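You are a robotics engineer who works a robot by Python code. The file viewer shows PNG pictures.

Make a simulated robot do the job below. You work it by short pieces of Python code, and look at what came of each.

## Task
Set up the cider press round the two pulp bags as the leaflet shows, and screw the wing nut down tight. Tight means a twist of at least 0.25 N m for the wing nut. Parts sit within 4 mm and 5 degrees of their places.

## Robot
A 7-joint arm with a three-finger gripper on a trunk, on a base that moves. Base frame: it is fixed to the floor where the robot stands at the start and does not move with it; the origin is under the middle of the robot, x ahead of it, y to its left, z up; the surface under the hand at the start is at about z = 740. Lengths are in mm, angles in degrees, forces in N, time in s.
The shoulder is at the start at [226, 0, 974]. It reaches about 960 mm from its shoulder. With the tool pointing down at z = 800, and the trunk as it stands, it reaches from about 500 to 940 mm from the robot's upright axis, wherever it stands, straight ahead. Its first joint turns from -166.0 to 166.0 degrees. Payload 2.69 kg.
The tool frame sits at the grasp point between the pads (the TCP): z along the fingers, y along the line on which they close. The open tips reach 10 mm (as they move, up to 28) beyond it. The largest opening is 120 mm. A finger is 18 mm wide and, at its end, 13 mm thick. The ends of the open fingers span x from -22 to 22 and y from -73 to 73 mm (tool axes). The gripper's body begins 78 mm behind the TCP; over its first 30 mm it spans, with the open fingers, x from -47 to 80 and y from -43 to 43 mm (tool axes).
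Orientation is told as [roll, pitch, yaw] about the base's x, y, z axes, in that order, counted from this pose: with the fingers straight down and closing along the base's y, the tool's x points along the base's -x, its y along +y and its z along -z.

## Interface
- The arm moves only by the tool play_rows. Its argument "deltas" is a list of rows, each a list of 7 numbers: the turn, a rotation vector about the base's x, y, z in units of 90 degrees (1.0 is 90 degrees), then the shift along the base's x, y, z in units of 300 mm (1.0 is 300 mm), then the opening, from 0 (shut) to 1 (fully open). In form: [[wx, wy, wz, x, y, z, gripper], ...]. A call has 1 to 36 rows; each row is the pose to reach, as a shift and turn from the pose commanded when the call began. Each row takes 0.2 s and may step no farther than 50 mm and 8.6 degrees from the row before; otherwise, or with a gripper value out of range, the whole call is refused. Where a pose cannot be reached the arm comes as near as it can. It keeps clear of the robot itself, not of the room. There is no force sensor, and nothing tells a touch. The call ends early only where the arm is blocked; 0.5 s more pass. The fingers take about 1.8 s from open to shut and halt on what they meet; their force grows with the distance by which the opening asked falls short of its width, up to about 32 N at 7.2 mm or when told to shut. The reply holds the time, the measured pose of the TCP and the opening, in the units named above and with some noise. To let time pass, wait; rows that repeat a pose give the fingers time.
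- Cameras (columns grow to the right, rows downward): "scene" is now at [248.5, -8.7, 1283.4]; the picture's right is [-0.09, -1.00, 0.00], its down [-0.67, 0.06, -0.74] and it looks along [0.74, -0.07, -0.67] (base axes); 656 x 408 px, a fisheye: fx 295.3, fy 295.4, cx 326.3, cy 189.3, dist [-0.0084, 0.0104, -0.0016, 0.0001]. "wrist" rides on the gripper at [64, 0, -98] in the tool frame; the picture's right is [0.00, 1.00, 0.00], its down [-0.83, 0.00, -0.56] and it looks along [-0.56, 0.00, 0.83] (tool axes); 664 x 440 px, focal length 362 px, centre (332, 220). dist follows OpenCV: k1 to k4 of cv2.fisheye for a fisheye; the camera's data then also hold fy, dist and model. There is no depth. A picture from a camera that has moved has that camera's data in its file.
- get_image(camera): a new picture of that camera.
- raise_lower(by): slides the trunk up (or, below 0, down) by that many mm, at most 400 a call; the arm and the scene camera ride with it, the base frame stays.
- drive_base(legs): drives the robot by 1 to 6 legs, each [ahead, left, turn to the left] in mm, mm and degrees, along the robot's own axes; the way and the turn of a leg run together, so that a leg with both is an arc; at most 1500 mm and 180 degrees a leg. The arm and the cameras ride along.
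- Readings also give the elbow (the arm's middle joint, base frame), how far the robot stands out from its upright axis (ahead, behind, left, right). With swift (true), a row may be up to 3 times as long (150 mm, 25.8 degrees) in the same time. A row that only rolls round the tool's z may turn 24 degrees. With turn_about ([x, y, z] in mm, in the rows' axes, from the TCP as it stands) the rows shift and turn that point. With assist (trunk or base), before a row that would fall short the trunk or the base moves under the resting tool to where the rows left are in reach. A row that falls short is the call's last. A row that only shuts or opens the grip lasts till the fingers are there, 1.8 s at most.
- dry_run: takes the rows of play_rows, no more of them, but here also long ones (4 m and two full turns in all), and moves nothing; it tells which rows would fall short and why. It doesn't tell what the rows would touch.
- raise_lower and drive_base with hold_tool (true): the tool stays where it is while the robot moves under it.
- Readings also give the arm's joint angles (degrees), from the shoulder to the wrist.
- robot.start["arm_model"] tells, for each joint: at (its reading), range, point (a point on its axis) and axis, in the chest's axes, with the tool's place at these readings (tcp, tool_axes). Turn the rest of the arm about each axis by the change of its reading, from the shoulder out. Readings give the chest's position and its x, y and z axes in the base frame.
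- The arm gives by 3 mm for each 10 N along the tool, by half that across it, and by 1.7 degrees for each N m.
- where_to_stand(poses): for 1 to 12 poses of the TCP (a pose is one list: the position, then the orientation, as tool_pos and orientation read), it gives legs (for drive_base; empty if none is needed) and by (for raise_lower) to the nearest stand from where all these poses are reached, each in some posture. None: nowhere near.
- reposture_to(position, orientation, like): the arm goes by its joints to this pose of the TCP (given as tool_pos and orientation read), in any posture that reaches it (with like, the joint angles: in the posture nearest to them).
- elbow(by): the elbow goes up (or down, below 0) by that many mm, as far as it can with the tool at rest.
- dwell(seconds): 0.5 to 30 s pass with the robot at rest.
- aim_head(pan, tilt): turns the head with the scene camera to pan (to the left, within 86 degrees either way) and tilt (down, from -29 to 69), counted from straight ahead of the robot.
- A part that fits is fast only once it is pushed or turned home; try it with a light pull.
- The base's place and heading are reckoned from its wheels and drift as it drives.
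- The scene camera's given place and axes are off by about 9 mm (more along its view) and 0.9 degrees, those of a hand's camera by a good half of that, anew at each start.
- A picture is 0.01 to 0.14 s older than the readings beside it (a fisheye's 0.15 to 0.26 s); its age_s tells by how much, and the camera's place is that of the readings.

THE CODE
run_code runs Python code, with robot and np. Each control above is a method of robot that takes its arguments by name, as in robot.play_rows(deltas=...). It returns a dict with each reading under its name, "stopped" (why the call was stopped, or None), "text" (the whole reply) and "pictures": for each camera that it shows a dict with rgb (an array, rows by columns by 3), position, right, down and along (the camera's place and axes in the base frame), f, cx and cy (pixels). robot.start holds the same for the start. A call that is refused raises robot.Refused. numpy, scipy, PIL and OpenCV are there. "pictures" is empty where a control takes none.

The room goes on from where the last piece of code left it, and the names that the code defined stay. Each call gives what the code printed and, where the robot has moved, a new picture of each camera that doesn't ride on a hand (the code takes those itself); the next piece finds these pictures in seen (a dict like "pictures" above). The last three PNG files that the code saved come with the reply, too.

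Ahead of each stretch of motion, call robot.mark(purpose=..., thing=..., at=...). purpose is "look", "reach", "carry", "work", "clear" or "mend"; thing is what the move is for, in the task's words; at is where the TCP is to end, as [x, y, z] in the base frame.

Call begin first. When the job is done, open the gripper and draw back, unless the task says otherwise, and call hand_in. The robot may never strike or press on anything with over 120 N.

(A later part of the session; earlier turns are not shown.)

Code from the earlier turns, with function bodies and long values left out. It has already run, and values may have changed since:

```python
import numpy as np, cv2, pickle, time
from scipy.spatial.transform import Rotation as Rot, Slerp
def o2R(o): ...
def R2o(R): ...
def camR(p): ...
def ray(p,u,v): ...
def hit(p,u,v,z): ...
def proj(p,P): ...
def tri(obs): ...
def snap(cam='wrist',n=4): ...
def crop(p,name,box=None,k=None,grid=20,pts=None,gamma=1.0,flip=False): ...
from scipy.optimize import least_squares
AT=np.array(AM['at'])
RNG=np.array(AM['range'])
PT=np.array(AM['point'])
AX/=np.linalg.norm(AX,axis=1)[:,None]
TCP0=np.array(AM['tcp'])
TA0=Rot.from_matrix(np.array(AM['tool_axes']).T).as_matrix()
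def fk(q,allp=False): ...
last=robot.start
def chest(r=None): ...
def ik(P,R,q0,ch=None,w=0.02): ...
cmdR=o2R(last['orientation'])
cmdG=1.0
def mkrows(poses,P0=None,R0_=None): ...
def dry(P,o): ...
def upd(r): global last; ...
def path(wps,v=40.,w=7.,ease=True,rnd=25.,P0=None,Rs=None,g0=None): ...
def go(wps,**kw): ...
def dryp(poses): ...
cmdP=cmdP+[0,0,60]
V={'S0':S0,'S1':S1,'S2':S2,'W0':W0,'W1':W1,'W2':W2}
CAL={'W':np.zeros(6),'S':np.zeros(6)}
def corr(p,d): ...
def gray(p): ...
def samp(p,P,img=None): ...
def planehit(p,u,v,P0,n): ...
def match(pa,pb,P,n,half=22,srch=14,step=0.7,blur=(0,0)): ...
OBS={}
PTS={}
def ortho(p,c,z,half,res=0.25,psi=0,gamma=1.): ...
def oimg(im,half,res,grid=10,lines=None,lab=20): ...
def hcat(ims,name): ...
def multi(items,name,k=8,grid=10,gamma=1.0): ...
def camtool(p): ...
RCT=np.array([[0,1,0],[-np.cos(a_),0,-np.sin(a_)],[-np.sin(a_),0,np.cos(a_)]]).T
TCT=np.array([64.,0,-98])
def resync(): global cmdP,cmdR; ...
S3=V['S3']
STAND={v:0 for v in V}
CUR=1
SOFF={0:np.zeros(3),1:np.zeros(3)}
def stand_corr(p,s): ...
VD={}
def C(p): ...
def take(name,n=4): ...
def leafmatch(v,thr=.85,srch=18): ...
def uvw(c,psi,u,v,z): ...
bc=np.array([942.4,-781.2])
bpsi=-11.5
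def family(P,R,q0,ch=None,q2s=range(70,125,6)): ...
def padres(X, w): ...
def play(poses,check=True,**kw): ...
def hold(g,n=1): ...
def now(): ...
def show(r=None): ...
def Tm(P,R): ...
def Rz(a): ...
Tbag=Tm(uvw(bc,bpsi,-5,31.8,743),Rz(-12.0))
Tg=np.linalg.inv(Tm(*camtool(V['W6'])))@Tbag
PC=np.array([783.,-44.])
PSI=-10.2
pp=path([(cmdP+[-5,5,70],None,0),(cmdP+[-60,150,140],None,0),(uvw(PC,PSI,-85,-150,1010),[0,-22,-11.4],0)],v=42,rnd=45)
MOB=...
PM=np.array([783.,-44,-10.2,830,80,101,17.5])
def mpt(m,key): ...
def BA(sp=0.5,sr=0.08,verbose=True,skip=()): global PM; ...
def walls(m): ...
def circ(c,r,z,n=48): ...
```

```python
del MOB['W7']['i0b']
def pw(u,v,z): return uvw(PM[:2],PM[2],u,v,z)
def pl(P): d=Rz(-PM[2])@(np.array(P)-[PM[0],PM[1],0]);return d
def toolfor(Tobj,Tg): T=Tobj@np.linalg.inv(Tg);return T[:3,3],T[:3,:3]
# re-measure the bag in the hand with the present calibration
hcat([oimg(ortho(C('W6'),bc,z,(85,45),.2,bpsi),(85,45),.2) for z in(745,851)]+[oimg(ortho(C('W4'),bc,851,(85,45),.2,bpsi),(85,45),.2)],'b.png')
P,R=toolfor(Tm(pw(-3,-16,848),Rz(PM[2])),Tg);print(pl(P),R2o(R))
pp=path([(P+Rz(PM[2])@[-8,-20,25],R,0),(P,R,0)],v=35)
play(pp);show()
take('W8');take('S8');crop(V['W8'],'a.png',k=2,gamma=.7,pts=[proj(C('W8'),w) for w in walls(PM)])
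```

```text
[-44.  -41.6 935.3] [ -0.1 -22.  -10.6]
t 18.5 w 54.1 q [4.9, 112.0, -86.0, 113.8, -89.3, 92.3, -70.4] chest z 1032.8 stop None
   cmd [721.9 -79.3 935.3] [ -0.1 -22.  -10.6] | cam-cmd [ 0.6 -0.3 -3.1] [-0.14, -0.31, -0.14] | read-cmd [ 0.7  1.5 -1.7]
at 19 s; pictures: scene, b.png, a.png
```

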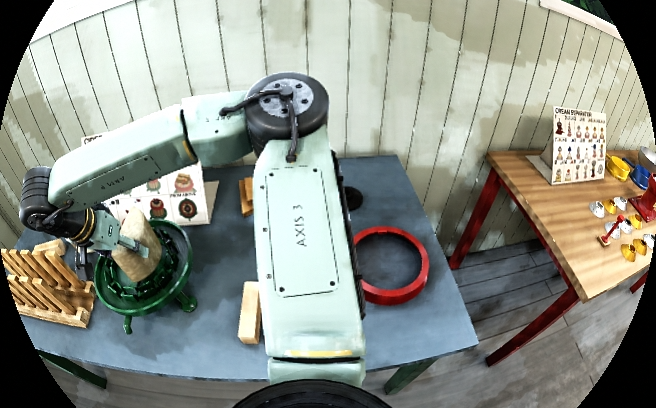

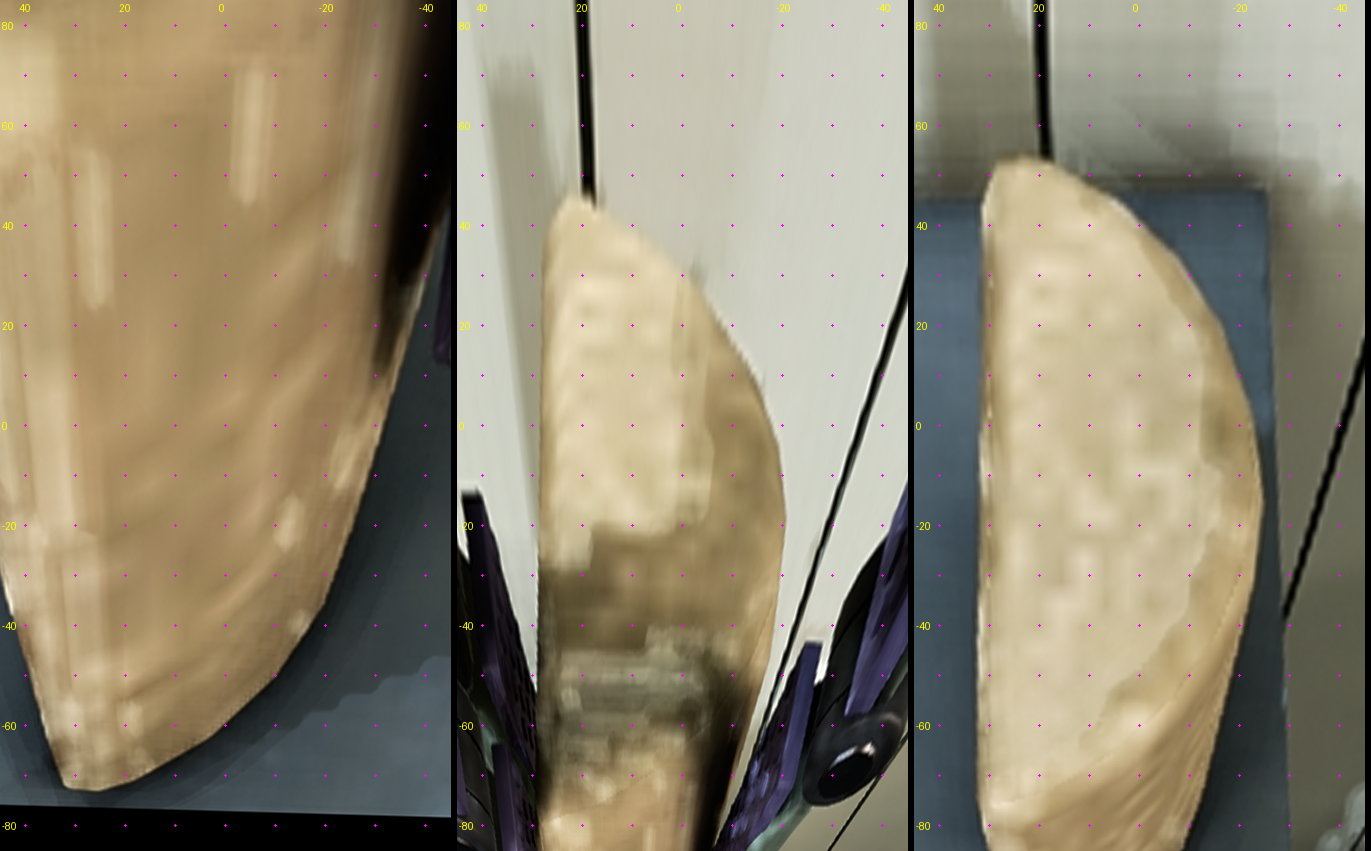

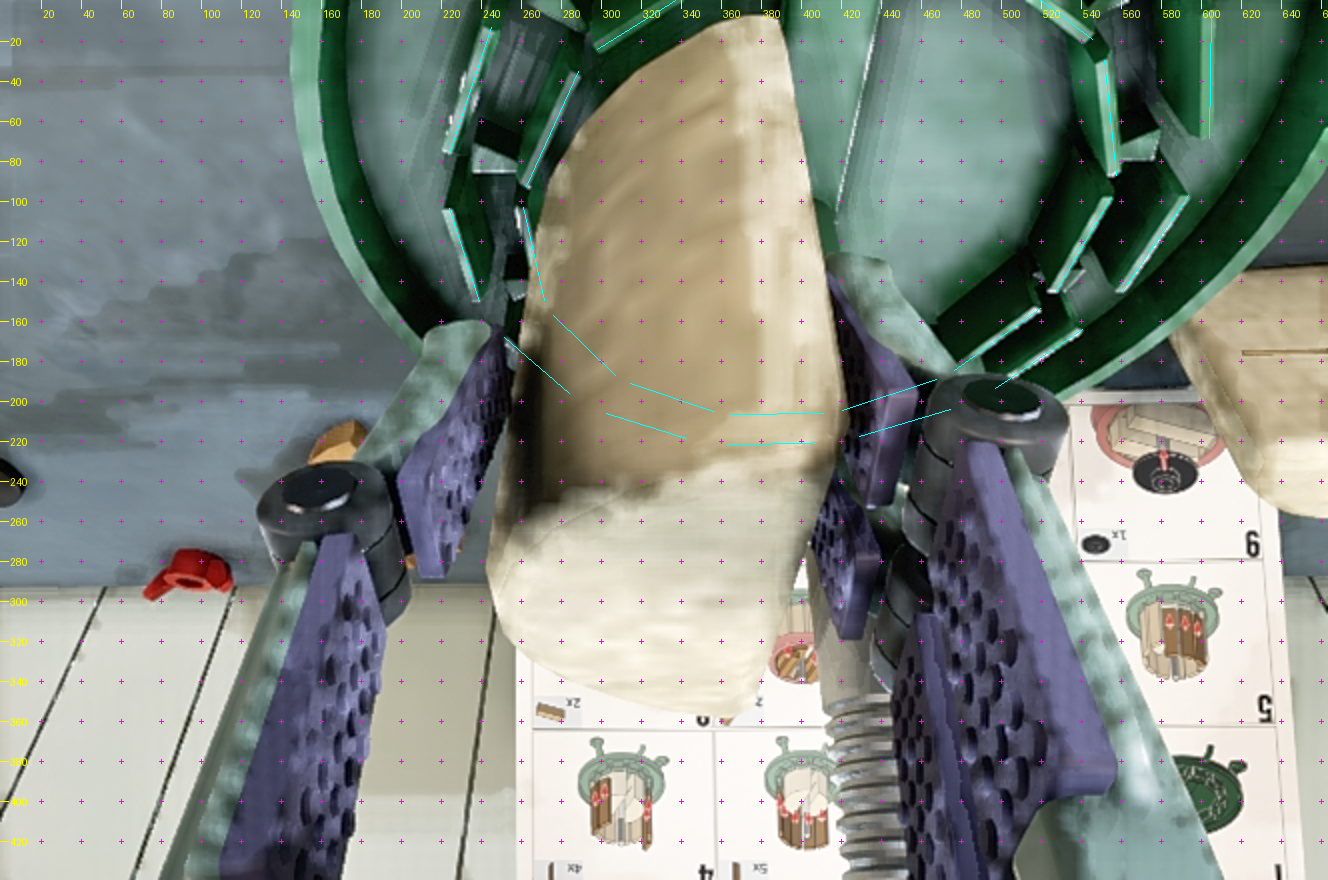

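```python
def toolray(u,v):
    p=corr(dict(position=TCT,right=RCT[:,0],down=RCT[:,1],along=RCT[:,2],f=362.3,cx=332,cy=220),CAL['W']);return ray(p,u,v)
def ty(u,v,y): o,d=toolray(u,v);return o+d*(y-o[1])/d[1]
def tx(u,v,x): o,d=toolray(u,v);return o+d*(x-o[0])/d[0]
print('open single pad',ty(137,184,-60),ty(152,230,-60),ty(65,338,-60),ty(22,287,-60))
print('open pair',ty(521,148,60),ty(508,198,60),ty(500,218,60),ty(489,260,60))
print('w90 single',ty(196,169,-45),ty(204,213,-45),ty(149,303,-45),'pair',ty(462,134,45),ty(453,182,45),ty(448,203,45),ty(440,240,45))
print('w54 single',ty(251,162,-27),ty(256,205,-27),ty(222,287,-27))
print('knuckle',tx(500,198,22),tx(533,208,22),tx(466,200,22),tx(500,187,22))
MOB['W8']={}
crop(V['W8'],'a.png',(200,0,310,170),k=6,grid=10,gamma=.6,pts=[proj(C('W8'),w) for w in walls(PM)])
crop(V['W8'],'b.png',(460,0,620,200),k=6,grid=10,gamma=.6,pts=[proj(C('W8'),w) for w in walls(PM)])
crop(V['S8'],'c.png',(80,190,200,320),k=8,grid=0,gamma=.7)
```

```text
open single pad [ 12.4 -60.    5.1] [ -5.5 -60.    4.9] [ -2.9 -60.  -42.7] [ 15.3 -60.  -44.7]
open pair [24.2 60.   5.8] [ 7.5 60.   4.5] [-1.1 60.   5.6] [-18.7  60.    4.3]
w90 single [ 11.8 -45.   17.3] [ -5.2 -45.   15.5] [ -2.9 -45.  -31.6] pair [24.9 45.  16.1] [ 7.7 45.  15.3] [-1.3 45.  15.9] [-18.4  45.   16.3]
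w54 single [ 11.6 -27.   23.6] [ -6.  -27.   22.4] [ -1.6 -27.  -27.2]
knuckle [ 22.   43.9 -20.6] [ 22.   49.9 -25.3] [ 22.   35.2 -21.6] [ 22.   46.1 -14.9]
at 19 s; pictures: a.png, b.png, c.png
```

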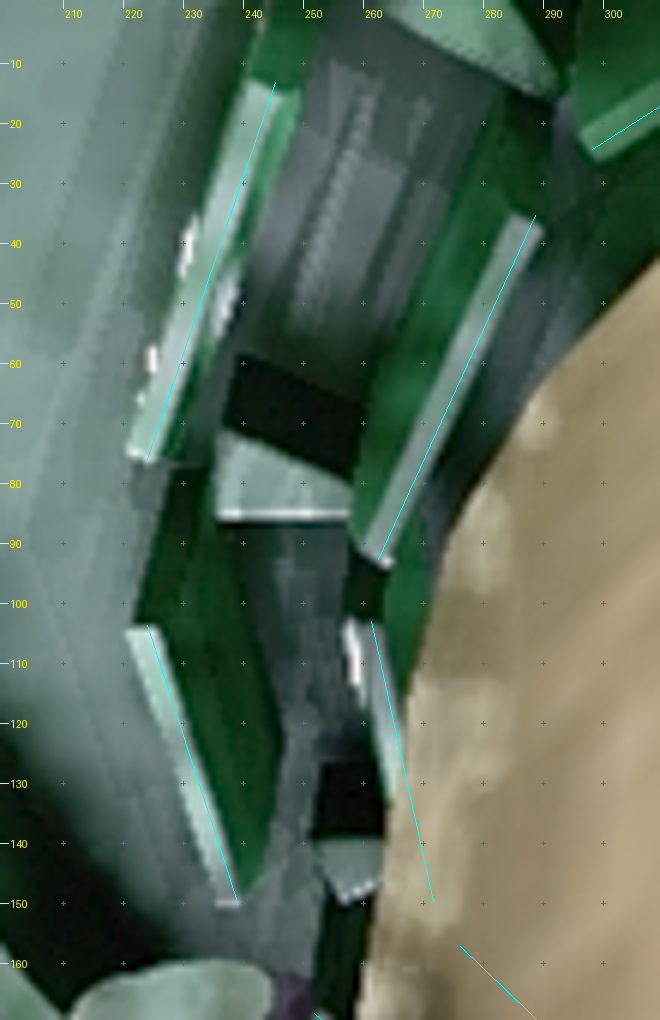

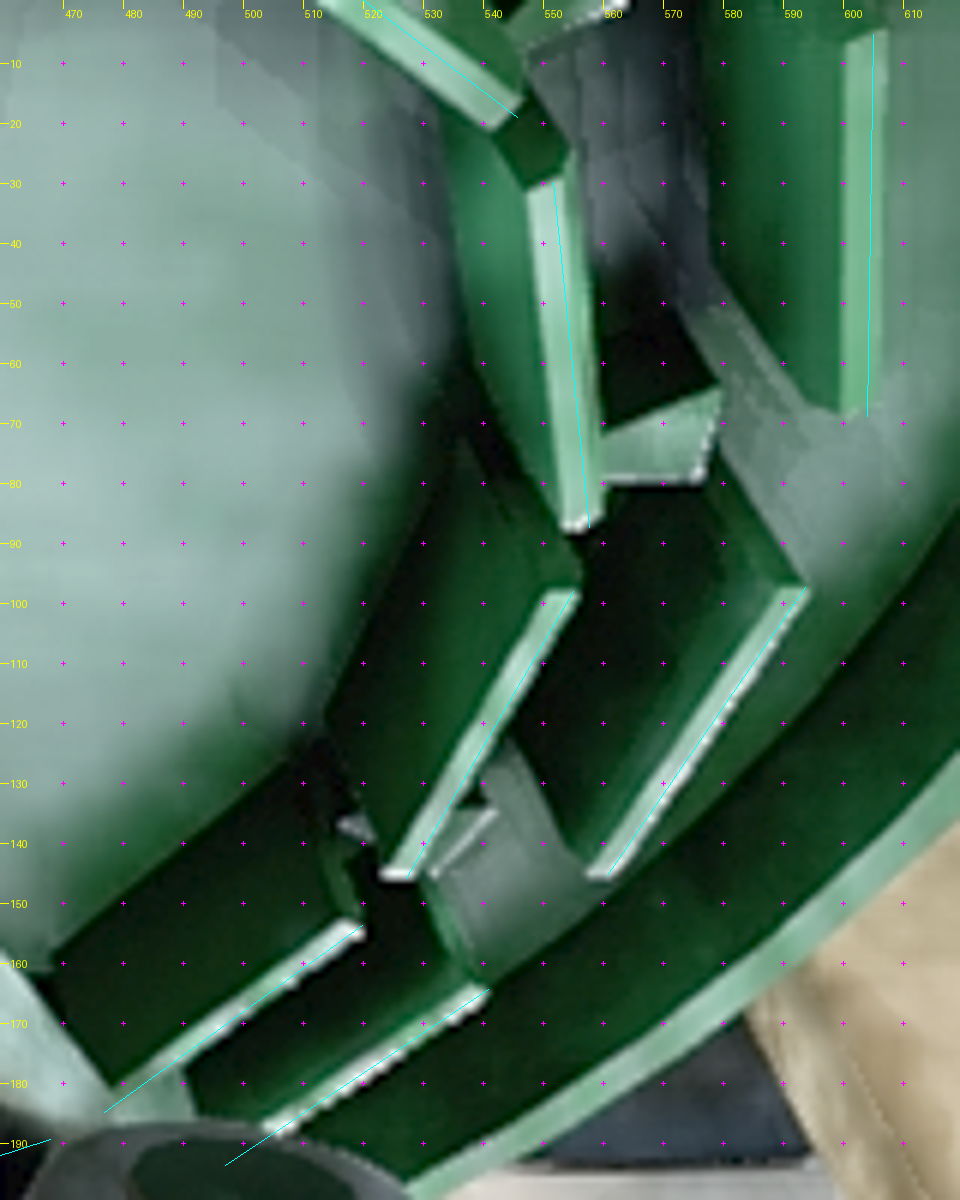

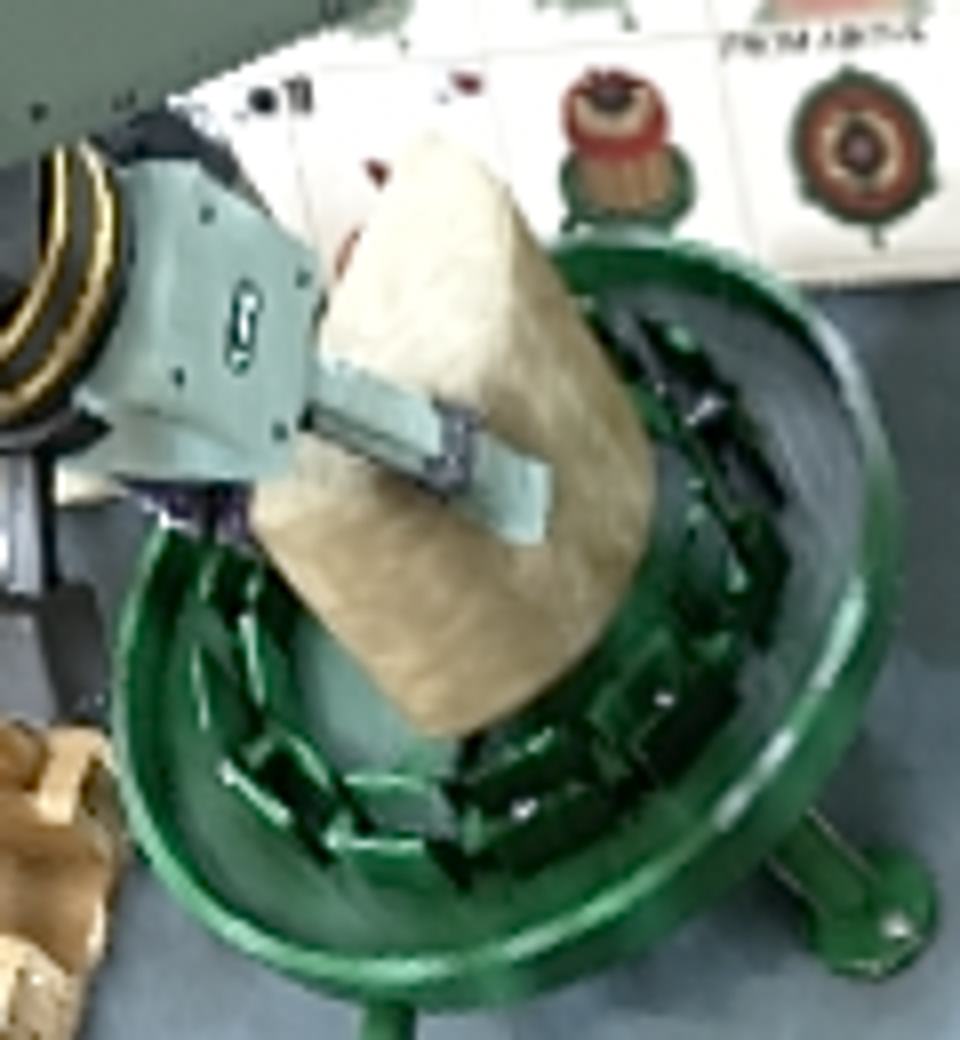

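```python
p0=pl(cmdP)
pp=path([(pw(-39.6,-39.3,922),None,0),(pw(-39.6,-39.3,896),None,0)],v=12,rnd=4)
play(pp);show()
take('W9');crop(V['W9'],'a.png',k=2,gamma=.7,pts=[proj(C('W9'),w) for w in walls(PM)])
print(pl(now()[0]))
```

```text
t 19.7 w 54.1 q [3.7, 110.1, -90.1, 114.3, -93.1, 90.3, -68.8] chest z 1032.4 stop None
   cmd [726.6 -77.7 896. ] [ -0.1 -22.  -10.6] | cam-cmd [1.1 0.3 4.7] [-0.59, -0.97, -0.19] | read-cmd [2.2 1.4 4.1]
[-38.5 -38.8 900.7]
at 20 s; pictures: scene, a.png
```

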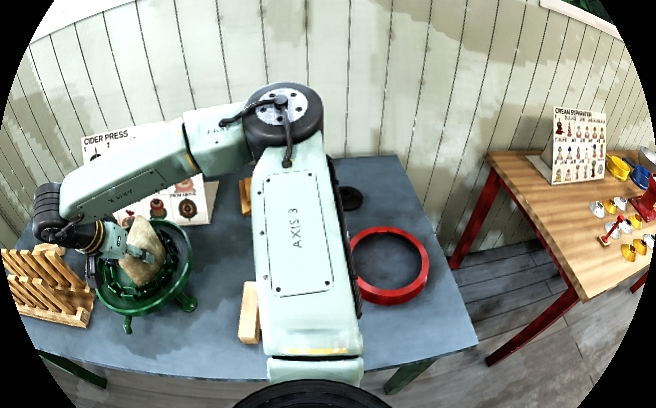

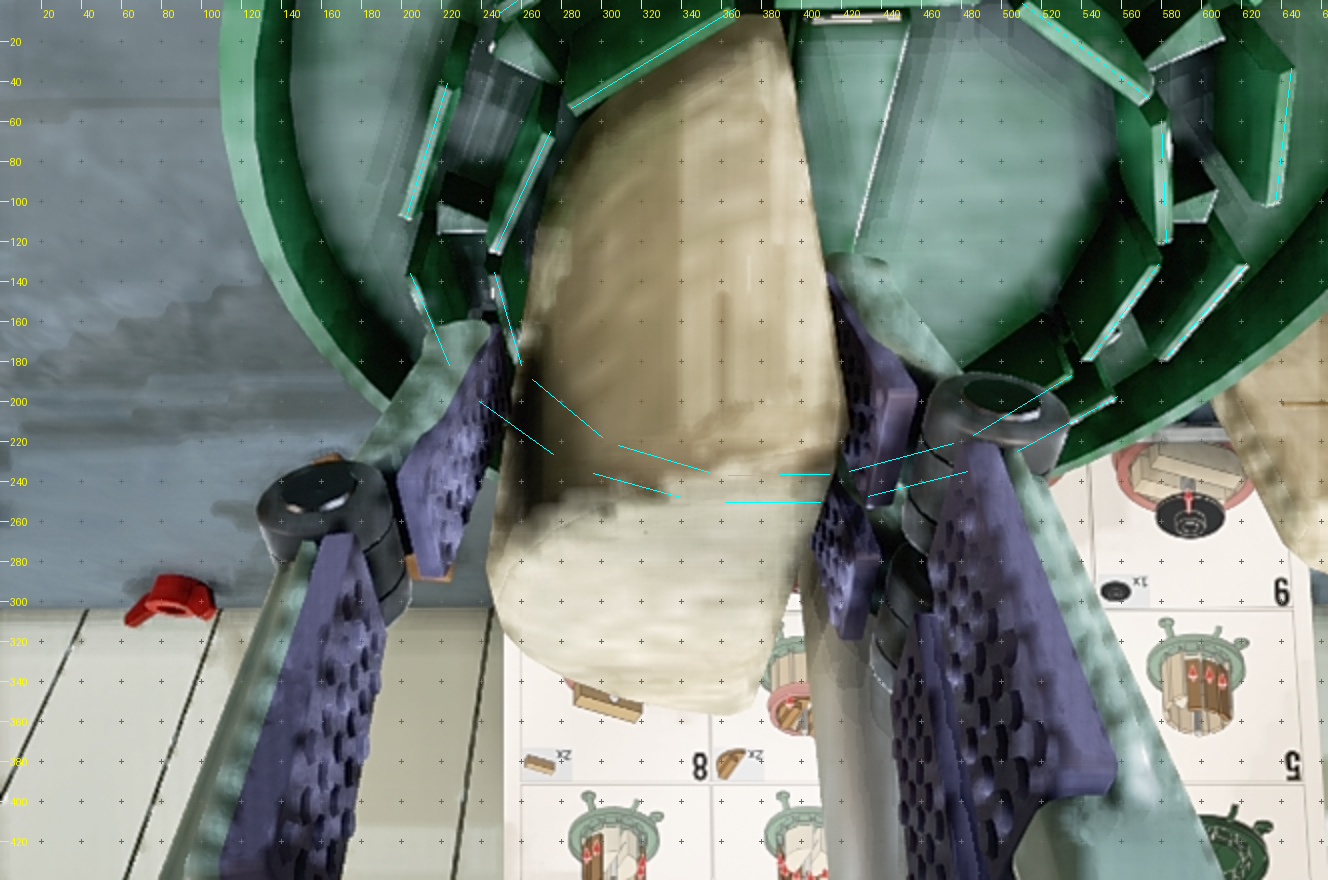

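```python
multi([(V['W7'],(560,60,650,140)),(V['W8'],(480,90,560,170))],'a.png',k=8,gamma=.45)
multi([(V['W9'],(490,120,590,200)),(V['W9'],(340,0,440,80))],'b.png',k=7,gamma=.45)
print('table corner',tri([(C('W3'),111.5,82),(C('W4'),284.5,263),(C('W7'),42,267)]))
print('bag bottom facet corner',tri([(C('W4'),292.5,102),(C('W5'),278,91)]))
```

```text
table corner (array([1099.6, -861.1,  741.4]), [1.6, 1.2, 1.2])
bag bottom facet corner (array([ 902.4, -793.9,  745.1]), [0.4, 0.4])
at 20 s; pictures: a.png, b.png
```

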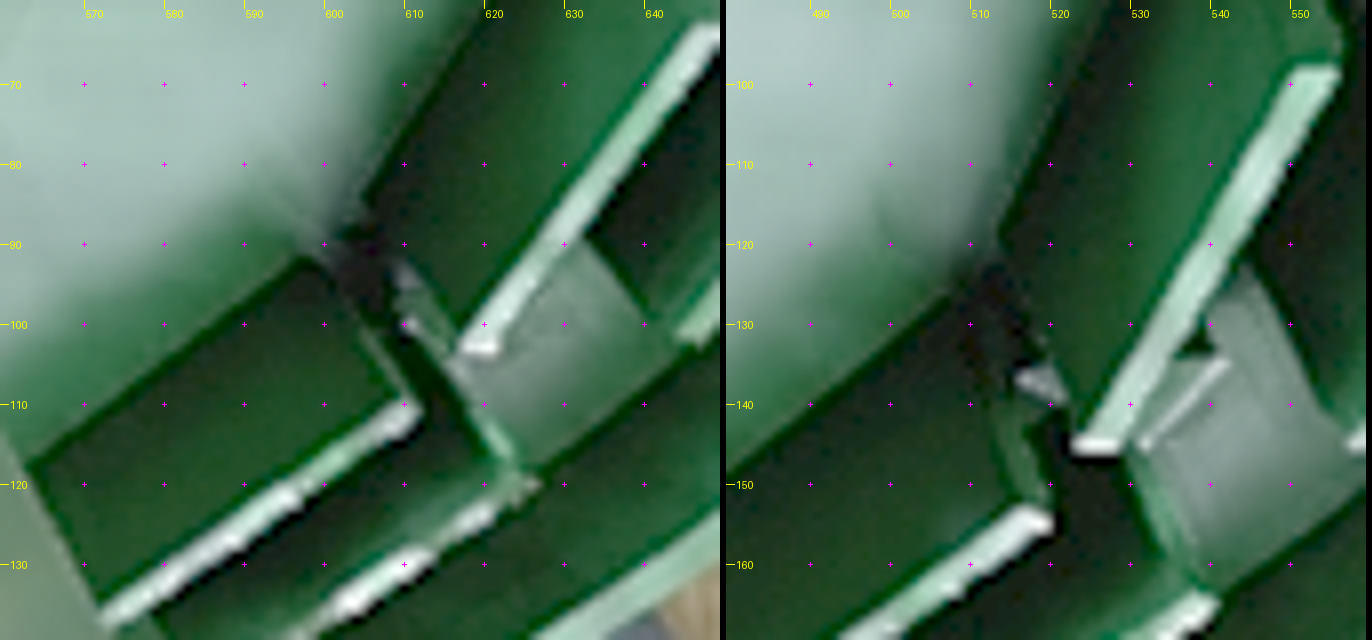

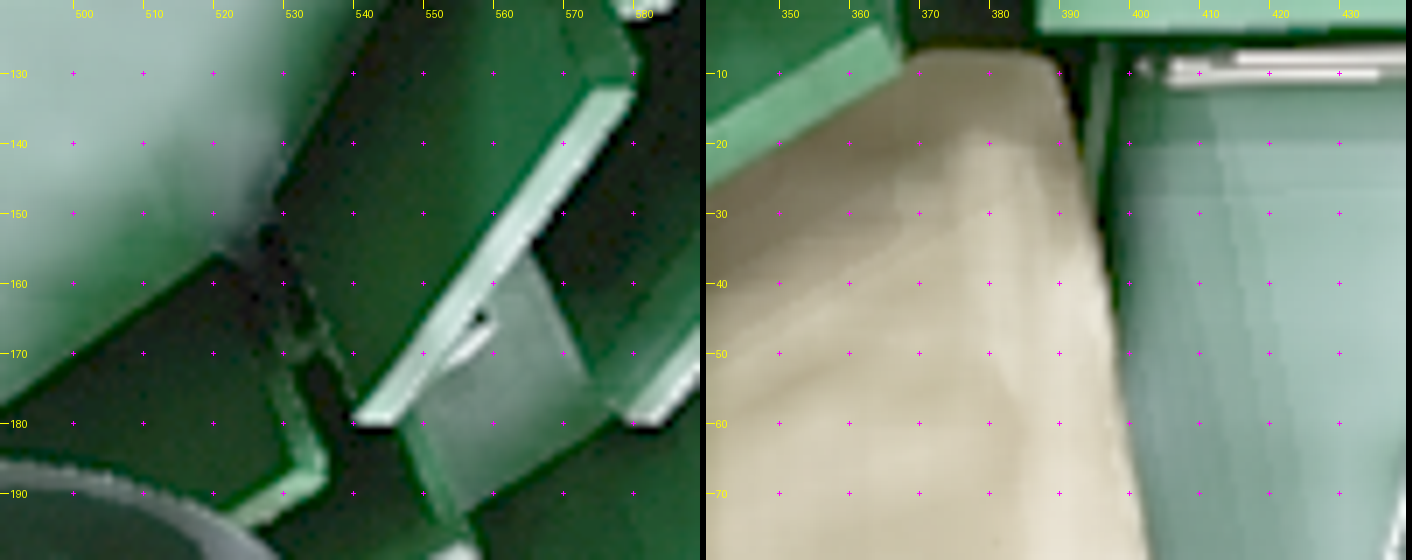

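```python
for nm,ob in dict(i2b=[('W7',597.7,91),('W8',508.3,125.3),('W9',521,155.5)],i3a=[('W7',604.3,85),('W8',513.3,118.8),('W9',528,148.5)]).items():
    P,e=tri([(C(v),a,b) for v,a,b in ob]);k=int(nm[1]);print(nm,Rz(-30*k)@pl(P),e)
    for v,a,b in ob:
        for z in(806,811):print('   ',v,z,Rz(-30*k)@pl(hit(C(v),a,b,z)))
```

```text
i2b [ 76.   17.5 812.7] [0.2, 0.8, 0.6]
    W7 806 [ 83.3  15.6 806. ]
    W7 811 [ 77.9  16.8 811. ]
    W8 806 [ 82.1  15.2 806. ]
    W8 811 [ 77.3  17.5 811. ]
    W9 806 [ 84.1  13.  806. ]
    W9 811 [ 78.3  15.9 811. ]
i3a [ 75.  -15.7 814.4] [0.3, 0.5, 0.2]
    W7 806 [ 82.2 -22.3 806. ]
    W7 811 [ 78.  -18.6 811. ]
    W8 806 [ 79.9 -22.3 806. ]
    W8 811 [ 76.9 -18.  811. ]
    W9 806 [ 81.1 -24.7 806. ]
    W9 811 [ 77.4 -19.5 811. ]
at 20 s; pictures: none, as the robot has not moved
```

```python
robot.mark(purpose='clear',thing='right pulp bag',at=pw(-110,-30,1000).tolist())
P1=cmdP+[0,0,3.5]
play([(P1,cmdR,0.50),(P1,cmdR,0.55),(P1,cmdR,0.55),(P1,cmdR,0.55)]+path([(P1-cmdR[:,2]*60,None,.55),(pw(-105,-30,1005),None,.7)],v=30,P0=P1,g0=.55))
show();take('W10');take('S10')
crop(V['W10'],'a.png',k=2,gamma=.7,pts=[proj(C('W10'),w) for w in walls(PM)])
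oimg(ortho(C('W10'),PM[:2],812.5+106.5,100,.25,PM[2]),100,.25).save('b.png')
```

```text
t 22.4 w 84.0 q [0.2, 114.1, -75.7, 113.6, -82.3, 102.1, -65.2] chest z 1033.1 stop None
   cmd [ 663.6  -57.7 1005. ] [ -0.1 -22.  -10.6] | cam-cmd [ 0.2  0.3 -2.6] [0.13, 0.01, -0.05] | read-cmd [-0.9  0.2 -3.8]
at 22 s; pictures: scene, a.png, b.png
```

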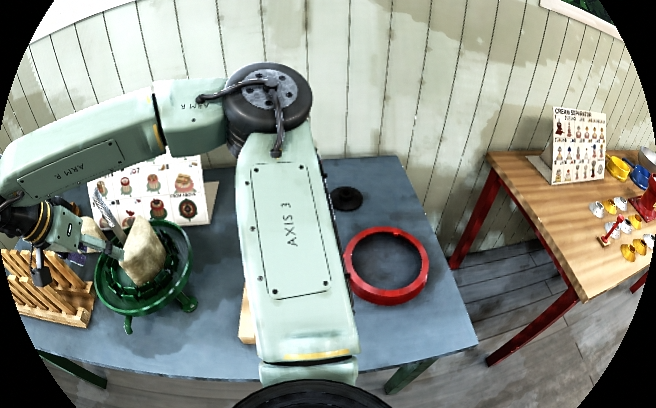

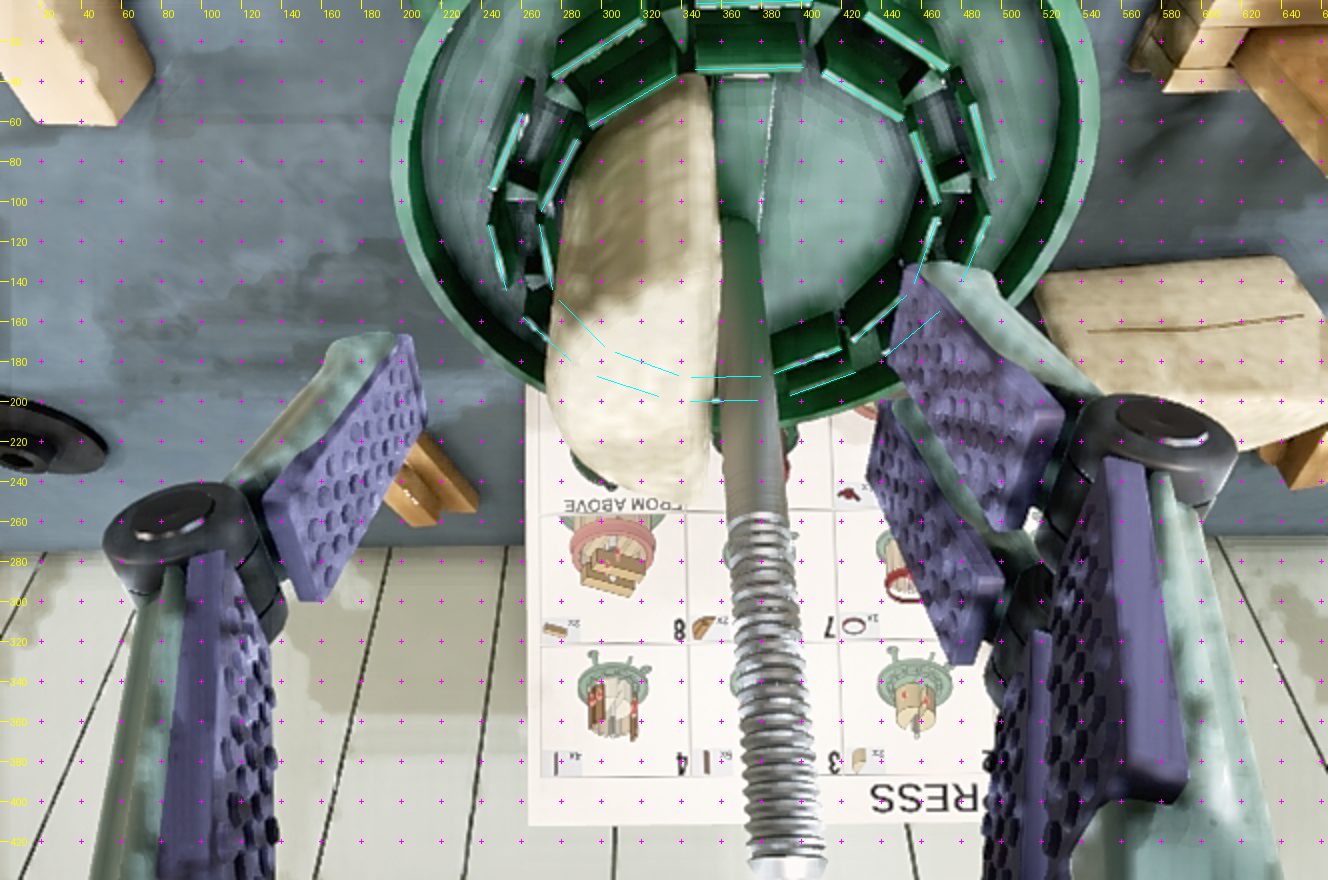

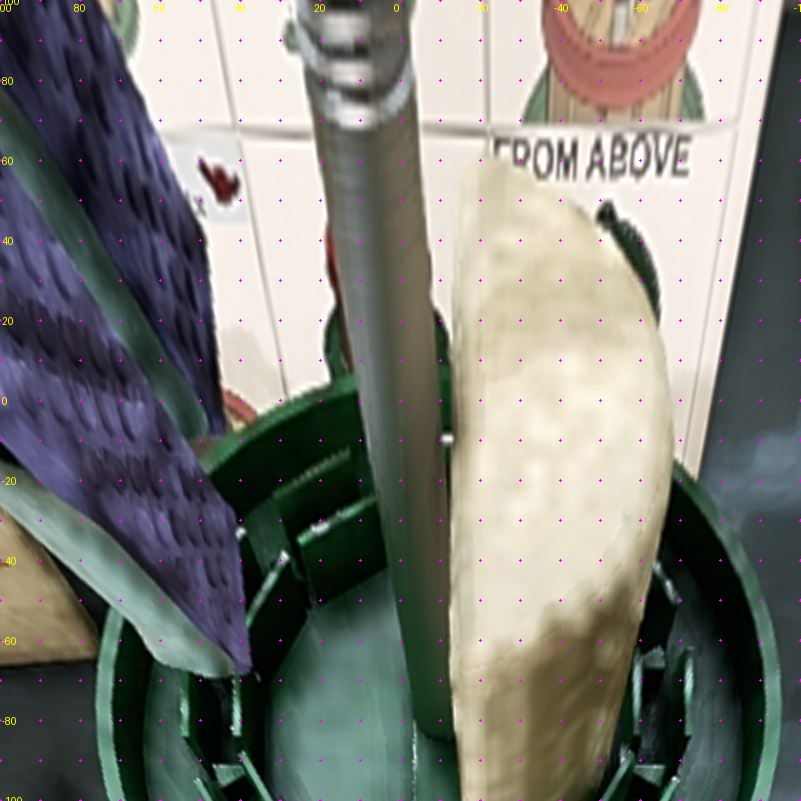

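```python
def jac(q):
    R=np.eye(3);t=np.zeros(3);ps=[];ax=[]
    for i in range(7):
        ps.append(R@PT[i]+t);ax.append(R@AX[i])
        Ri=Rot.from_rotvec(AX[i]*np.radians(q[i]-AT[i])).as_matrix();t=t+R@(PT[i]-Ri@PT[i]);R=R@Ri
    p=R@TCP0+t;ps=np.array(ps);ax=np.array(ax)
    return p,R@TA0,np.r_[np.cross(ax,p-ps).T,ax.T*300],ps
def simarm(poses,q,ch=None):
    c,A=ch or chest();q=np.array(q,float);out=[]
    for P,R,g in poses:
        Pl=A.T@(P-c);Rl=A.T@R
        for it in range(12):
            p,r,J,ps=jac(q);e=np.r_[Pl-p,Rot.from_matrix(Rl@r.T).as_rotvec()*300]
            if np.linalg.norm(e)<.1:break
            w=np.ones(7)
            for k in range(3):
                Jw=J*w;dq=np.degrees(w*(Jw.T@np.linalg.solve(Jw@Jw.T+25*np.eye(6),e)))
                bad=((q+dq>RNG[:,1])|(q+dq<RNG[:,0]))&(w>0)
                if not bad.any():break
                w[bad]=0
            q=np.clip(q+dq,RNG[:,0],RNG[:,1])
        out.append((q.copy(),np.linalg.norm(e),ps@A.T+c))
    return out
# test on the last carry
q6=np.array(V['W6']['read']['joint angles']);P6,R6=V['W6']['cmd'];P7,R7=V['W7']['cmd']
o=simarm(path([(P6+[-5,5,70],None,0),(P6+[-60,150,140],None,0),(P7,R7,0)],P0=P6,Rs=R6),q6);print(o[-1][0],V['W7']['read']['joint angles'])
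def segd(a,b,c,d):
    s=np.linspace(0,1,25)[:,None];X=a+s*(b-a);u=d-c;t=np.clip((X-c)@u/(u@u),0,1)[:,None];return np.linalg.norm(X-c-t*u,axis=1).min()
def rodclr(ps):
    a,b=pw(0,0,820),pw(0,0,1052)
    return min(segd(ps[1],ps[3],a,b)-75,segd(ps[3],ps[5],a,b)-60,np.linalg.norm(np.array([a+(b-a)*t for t in np.linspace(0,1,20)])-ps[3],axis=1).min()-85)-9
def chest_at(u,v,hd=None):
    hd=PM[2] if hd is None else hd;return pw(u,v,1033)-Rz(hd)@[100,0,0],Rz(hd)
for n,(p,a,b,z) in dict(lbagR=('W10',516,136,742),lbagL=('W10',641,127,742),st_f0=('S2',213.5,208,924),st_f5=('S2',114,199,924),st_b0=('S2',225,184,924),st_b5=('S2',129,179,924)).items(): print(n,pl(hit(C(p),a,b,z)))
print('shoulder',pl(chest()[0]+chest()[1]@[100,0,0]))
yaws={10:-150,11:-120,0:-90,1:-60,2:-30,3:0,4:30,9:0,8:-30,7:-60,6:-90,5:-120}
for su,sv in((-391,100),(-391,200),(-420,150),(-360,150)):
    ch=chest_at(su,sv);print('stand',su,sv)
    T=[(pw(-125,230,930),o2R([0,0,PM[2]-90]))]+[(uvw(PM[:2],PM[2]+30*k,88,0,1040),o2R([0,0,PM[2]+y])) for k,y in yaws.items() if k in(10,0,4,8,6)]+[(pw(-40,530,930),o2R([0,0,PM[2]-90])),(pw(0,0,1110),o2R([0,0,PM[2]-90]))]
    q=np.array([60,105,-70,110,-75,105,-30.]);P,R=pw(-150,100,1040),o2R([0,0,-100])
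    q=simarm([(P,R,0)]*3,q,ch)[-1][0]
    for P2,R2 in T:
        o=simarm(path([(P2,R2,0)],P0=P,Rs=R),q,ch);q=o[-1][0];P,R=P2,R2
        print('  ',pl(P2),q,'err %.1f'%o[-1][1],'clr %.0f'%min(rodclr(x[2]) for x in o))
```

```text
[ 26.8 122.7 -69.9 126.2 -73.8  90.8 -74.7] [23.2, 114.8, -67.6, 126.2, -77.9, 99.1, -72.2]
lbagR [100.1 188.4 742. ]
lbagL [ 89.4 328.1 742. ]
st_f0 [-133.   216.4  924. ]
st_f5 [-131.8  511.2  924. ]
st_b0 [-56.2 216.3 924. ]
st_b5 [-54.2 510.8 924. ]
shoulder [-390.7 -391.  1033.1]
stand -391 100
   [-125.  230.  930.] [ 49.8 111.8 -71.5 137.9 -62.   85.5   0.6] err 0.0 clr 117
   [  44.   -76.2 1040. ] [ 76.3 113.7 -73.6  97.4 -63.9 101.8  -2.7] err 0.0 clr 111
   [  88.    0. 1040.] [ 61.8 108.7 -71.   93.2 -69.4 106.8 -52.4] err 0.0 clr 124
   [ -44.    76.2 1040. ] [  63.2   99.1  -54.7  119.5  -62.6  114.8 -144.7] err 0.0 clr 115
   [ -44.   -76.2 1040. ] [  83.9  101.   -58.8  112.5  -66.1  113.3 -113.3] err 0.0 clr 128
   [ -88.    0. 1040.] [ 90.7 114.6 -59.4 123.9 -52.3  98.7 -47. ] err 0.0 clr 167
   [-40. 530. 930.] [ -6.6 117.7 -99.9  87.  -61.6  82.7  -0.7] err 0.0 clr 111
   [   0.    0. 1110.] [ 73.1 115.4 -60.9 101.5 -57.2 110.2 -49. ] err 0.0 clr 115
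stand -391 200
   [-125.  230.  930.] [ 69.3 104.  -66.6 142.4 -63.   92.5 -13.3] err 0.0 clr 145
   [  44.   -76.2 1040. ] [ 79.6 109.8 -73.9  87.3 -70.1 106.  -16.5] err 0.0 clr 111
   [  88.    0. 1040.] [ 68.2 106.5 -70.8  86.5 -73.7 109.4 -66.1] err 0.0 clr 112
   [ -44.    76.2 1040. ] [  77.5   99.5  -56.4  116.1  -64.8  114.7 -162.9] err 0.0 clr 112
   [ -44.   -76.2 1040. ] [  91.1  102.7  -63.3  102.6  -70.4  112.4 -131.6] err 0.0 clr 142
   [ -88.    0. 1040.] [ 99.6 112.6 -63.2 117.  -57.2 101.3 -63.9] err 0.0 clr 167
   [-40. 530. 930.] [ 11.1 121.7 -95.1 103.8 -59.8  78.5  -1.9] err 0.0 clr 137
   [   0.    0. 1110.] [ 80.9 114.2 -63.2  94.9 -61.5 112.  -64.5] err 0.0 clr 137
stand -420 150
   [-125.  230.  930.] [ 57.6 106.3 -70.8 136.3 -65.   90.9  -8.3] err 0.0 clr 134
   [  44.   -76.2 1040. ] [ 73.4 111.2 -75.3  87.1 -68.8 104.7 -10.8] err 0.0 clr 111
   [  88.    0. 1040.] [ 61.  107.7 -72.7  83.9 -73.3 108.3 -61.7] err 0.0 clr 117
   [ -44.    76.2 1040. ] [  67.7   99.5  -57.5  113.6  -66.3  114.8 -156. ] err 0.0 clr 117
   [ -44.   -76.2 1040. ] [  83.8  102.2  -62.6  103.5  -70.4  112.9 -123.4] err 0.0 clr 137
   [ -88.    0. 1040.] [ 90.4 112.6 -63.4 116.7 -57.3 101.3 -54.9] err 0.0 clr 167
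   [-40. 530. 930.] [  1.6 119.1 -99.2  91.3 -60.8  81.3  -5. ] err 0.0 clr 136
   [   0.    0. 1110.] [ 74.5 117.8 -66.7  93.5 -59.1 108.6 -59.9] err 0.0 clr 135
stand -360 150
   [-125.  230.  930.] [ 62.1 110.9 -65.9 145.4 -58.8  85.6  -3.5] err 0.0 clr 128
   [  44.   -76.2 1040. ] [ 83.8 112.5 -72.2  98.7 -64.4 102.8  -8.7] err 0.0 clr 112
   [  88.    0. 1040.] [ 70.1 107.6 -69.   96.7 -69.1 107.7 -56.8] err 0.0 clr 120
   [ -44.    76.2 1040. ] [  73.9   98.5  -52.6  123.1  -60.1  114.9 -151.1] err 0.0 clr 113
   [ -44.   -76.2 1040. ] [  92.5  100.9  -58.7  112.6  -66.2  113.5 -121.8] err 0.0 clr 132
   [ -88.    0. 1040.] [101.7 113.7 -58.1 125.2 -51.9  99.4 -56.4] err 0.0 clr 167
   [-40. 530. 930.] [  2.5 120.5 -95.8 100.6 -60.6  79.7   3.8] err 0.0 clr 112
   [   0.    0. 1110.] [ 79.7 110.6 -56.3 103.8 -59.2 114.9 -52.6] err 0.0 clr 109
at 22 s; pictures: none, as the robot has not moved
```

```python
def ori(yaw,pitch=0,roll=0): return o2R([roll,pitch,PM[2]+yaw])
for su,sv in((-391,130),(-391,200)):
  for tilt in(22,-22):
    ch=chest_at(su,sv);print('stand',su,sv,'tilt',tilt)
    q=np.array(last['joint angles']);P=pw(-105,-30+sv+391,1005);R=cmdR
    for wps in ([(pw(0,400,1050),ori(-130,0),0),(pw(120,260+np.sign(tilt)*70,960),ori(-266,tilt),0)],[(pw(120,260+np.sign(tilt)*40,843),ori(-266,tilt),0)],[(pw(120,260+np.sign(tilt)*40,960),None,0),(pw(-np.sign(tilt)*40,80,960),ori(-180,tilt),0),(pw(-np.sign(tilt)*40,40,912),None,0)]):
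        pp=path(wps,P0=P,Rs=R);o=simarm(pp,q,ch);q=o[-1][0];P,R=pp[-1][:2]
        print('  ',pl(P),q,'err %.1f'%max(x[1] for x in o),'clr %.0f'%min(rodclr(x[2]) for x in o),'elbow',pl(o[-1][2][3]))
```

```text
stand -391 130 tilt 22
   [120. 330. 960.] [   9.   122.3 -108.2   79.4  -66.    99.5  148.1] err 0.0 clr 100 elbow [ -79.4  114.4 1216.1]
   [120. 300. 843.] [  12.3  115.  -113.9   87.8  -72.7   88.9  153. ] err 0.0 clr 68 elbow [ -59.4   90.4 1172.2]
   [-40.  40. 912.] [ 92.4  98.8 -72.5 143.2 -88.3  80.   53.8] err 0.0 clr 76 elbow [-372.  -225.3 1098.3]
stand -391 130 tilt -22
   [120. 190. 960.] [ 52.8 120.  -96.   95.1 -41.3  70.3 120.1] err 0.0 clr 72 elbow [-173.3  -98.5 1209.8]
   [120. 220. 843.] [  47.1  112.9 -106.2   99.7  -49.7   57.8  123.4] err 0.0 clr -5 elbow [-138.   -92.7 1164.3]
   [ 40.  40. 912.] [ 58.7 106.9 -91.1  95.6 -60.  104.9  37.8] err 0.0 clr 8 elbow [-181.8 -146.2 1137.1]
stand -391 200 tilt 22
   [120. 330. 960.] [  20.7  123.  -103.8   87.5  -68.1   98.1  145.9] err 0.0 clr 110 elbow [ -92.2  123.9 1222.2]
   [120. 300. 843.] [  23.1  115.2 -110.8   94.8  -76.1   88.2  150.5] err 0.0 clr 81 elbow [ -73.7  100.4 1175.3]
   [-40.  40. 912.] [101.4  96.3 -73.6 138.2 -87.3  78.9  39.3] err 0.0 clr 86 elbow [-428.1 -156.4 1082.4]
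stand -391 200 tilt -22
   [120. 190. 960.] [ 59.3 118.5 -95.5  93.2 -41.4  74.3 112.9] err 0.0 clr 72 elbow [-198.6  -55.8 1201.6]
   [120. 220. 843.] [  54.7  111.4 -105.1   98.7  -49.5   61.7  116.1] err 0.0 clr 1 elbow [-167.6  -56.6 1156. ]
   [ 40.  40. 912.] [ 63.9 106.6 -91.9  91.7 -63.1 107.1  28.6] err 0.0 clr 12 elbow [-207.5  -94.6 1135. ]
at 22 s; pictures: none, as the robot has not moved
```

```python
# keep the last two wrist views for the calibration
MOB['W8']=dict(o8a=(243,14.3),o8b=(223.3,75.5),i8a=(287.3,36.5),i8b=(262,92.7),o9a=(223,104),o9b=(237.7,150),i9a=(259.5,103),i7b=(297.3,24.5),i5a=(544.3,18.7),i4b=(550.5,30.3),i4a=(555.5,87.5),o4b=(603.7,5.5),o4a=(602.7,68.5),i3b=(552.8,98.2),i3a=(525.7,145.5),o3b=(591.5,97.8),o3a=(559.7,145.3),i2b=(518.3,154.3),o2b=(539.7,165))
robot.mark(purpose='reach',thing='left pulp bag',at=pw(122,300,843).tolist())
r=upd(robot.drive_base(legs=[[-17,561,0]]));print(r['text'])
CUR=2;SOFF[2]=np.zeros(3)
resync();show()
take('W11');take('S11',6)
crop(V['W11'],'a.png',k=2)
```

```text
clock: 27.3
tool_pos: [757.6, 483.6, 1002.3]
orientation: [0.1, -22.1, -11.6]
width: 84.0
joint angles: [0.2, 114.2, -75.8, 113.6, -82.3, 102.1, -65.2]
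elbow: [741.9, 146.2, 1188.0]
trunk travel left (down, up): [-610.0, 3.0]
robot x, y, heading: [192.6, 220.3, -11.0]
stands out: [627.0, 306.0, 430.0, 306.0]
chest position: [316.6, 196.3, 1034.3]
chest axes: [[0.9812, -0.1929, 0.0002], [0.1929, 0.9812, 0.0001], [-0.0002, -0.0001, 1.0]]
head pan, tilt: [-5.4, 42.2]
t 27.3 w 84.0 q [0.2, 114.2, -75.8, 113.6, -82.3, 102.1, -65.2] chest z 1034.3 stop None
   cmd [ 758.   483.2 1003.8] [ -0.  -22.  -11.3] | cam-cmd [0. 0. 0.] [0.0, 0.0, 0.0] | read-cmd [-0.4  0.4 -1.5]
at 27 s; pictures: scene, a.png
```

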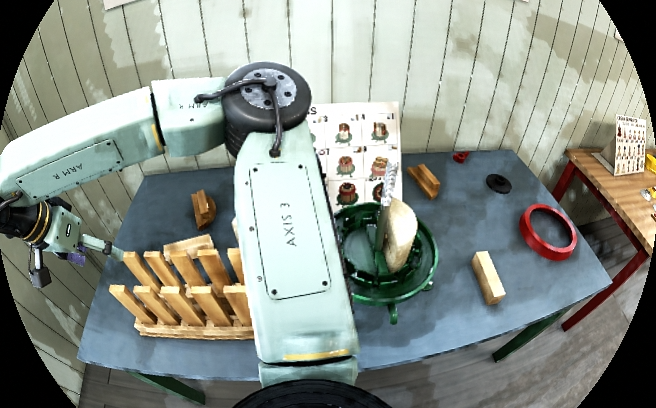

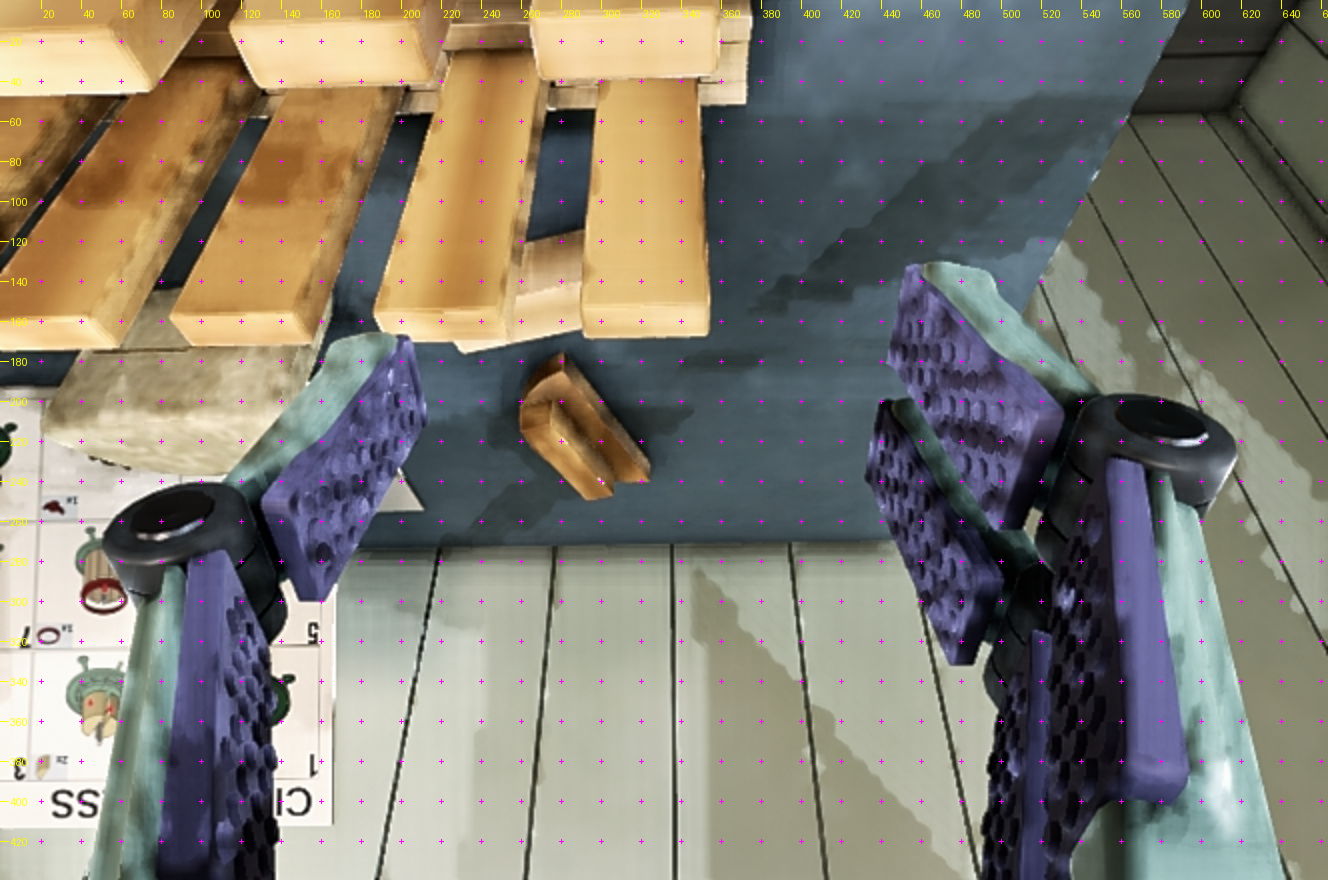

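```python
def path(wps,v=40.,w=7.5,wr=18.,ease=True,rnd=25.,P0=None,Rs=None,g0=None):
    P=[np.array(cmdP if P0 is None else P0,float)];Rr=[cmdR if Rs is None else Rs];G=[cmdG if g0 is None else g0];vs=[]
    for wp in wps:
        p,o,g=wp[:3];vs.append(wp[3] if len(wp)>3 else v)
        P.append(P[-1] if p is None else np.array(p,float)); Rr.append(Rr[-1] if o is None else (o2R(o) if np.ndim(o)==1 else o)); G.append(G[-1] if g is None else g)
    def build(wr):
        L=[]
        for i in range(len(P)-1):
            rv=np.degrees(Rot.from_matrix(Rr[i].T@Rr[i+1]).as_rotvec());pure=np.hypot(*rv[:2])<0.02*abs(rv[2])
            L.append(max(np.linalg.norm(P[i+1]-P[i])/vs[i],np.linalg.norm(rv)/(wr if pure else w),1e-3))
        S=np.r_[0,np.cumsum(L)];T=S[-1];sl=Slerp(S,Rot.from_matrix(np.array(Rr)));PP=np.array(P)
        if ease and T>1.5:
            n=int(np.ceil(T+1.2)); st=np.ones(n); st[0]=.5; st[-1]=.3
            if n>3: st[-2]=.75
            while T/st.sum()>1.0: st=np.insert(st,1,1.)
            ss=np.cumsum(st)/st.sum()*T
        else:
            n=max(1,int(np.ceil(T))); ss=np.arange(1,n+1)/n*T
        ss=list(np.minimum(ss,T));i=0;prev=0
        while i<len(ss):   # split rows that mix a quick roll with a tilt
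            rv=np.degrees(Rot.from_matrix(sl(prev).as_matrix().T@sl(ss[i]).as_matrix()).as_rotvec())
            if np.linalg.norm(rv)>8.3 and np.hypot(*rv[:2])>0.02*abs(rv[2]):
                k=[x for x in S if prev+1e-6<x<ss[i]-1e-6]; ss.insert(i,k[0] if k else (prev+ss[i])/2)
            else: prev=ss[i];i+=1
        out=[]
        for s in ss:
            h=min(rnd/v,s,T-s);sm=np.clip(s+np.linspace(-h,h,7),0,T)
            out.append((np.array([np.interp(sm,S,PP[:,k]).mean() for k in range(3)]),sl(s).as_matrix(),float(np.interp(s,S,G))))
        return out
    return build(wr)
def clr(pp):
    o=simarm(pp,last['joint angles']);print('rows',len(pp),'end q',o[-1][0],'err %.1f'%max(x[1] for x in o),'rod clr %.0f'%min(rodclr(x[2]) for x in o))
pp=path([(pw(-80,500,1030),ori(-20),.75),(pw(45,380,1050),ori(-180),.9)])
clr(pp)
try: play(pp)
except robot.Refused as e: print('refused',e)
show()
take('W12');take('S12',6);crop(V['W12'],'a.png',k=2)
```

```text
rows 16 end q [ 25.5 124.  -83.   92.8 -55.6  94.2  69.1] err 0.0 rod clr 96
refused row 7 steps farther than a row can; nothing moved
t 27.3 w 84.0 q [0.2, 114.2, -75.8, 113.6, -82.3, 102.1, -65.2] chest z 1034.3 stop None
   cmd [ 758.   483.2 1003.8] [ -0.  -22.  -11.3] | cam-cmd [0. 0. 0.] [0.0, 0.0, 0.0] | read-cmd [-0.4  0.4 -1.5]
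at 27 s; pictures: scene, a.png
```

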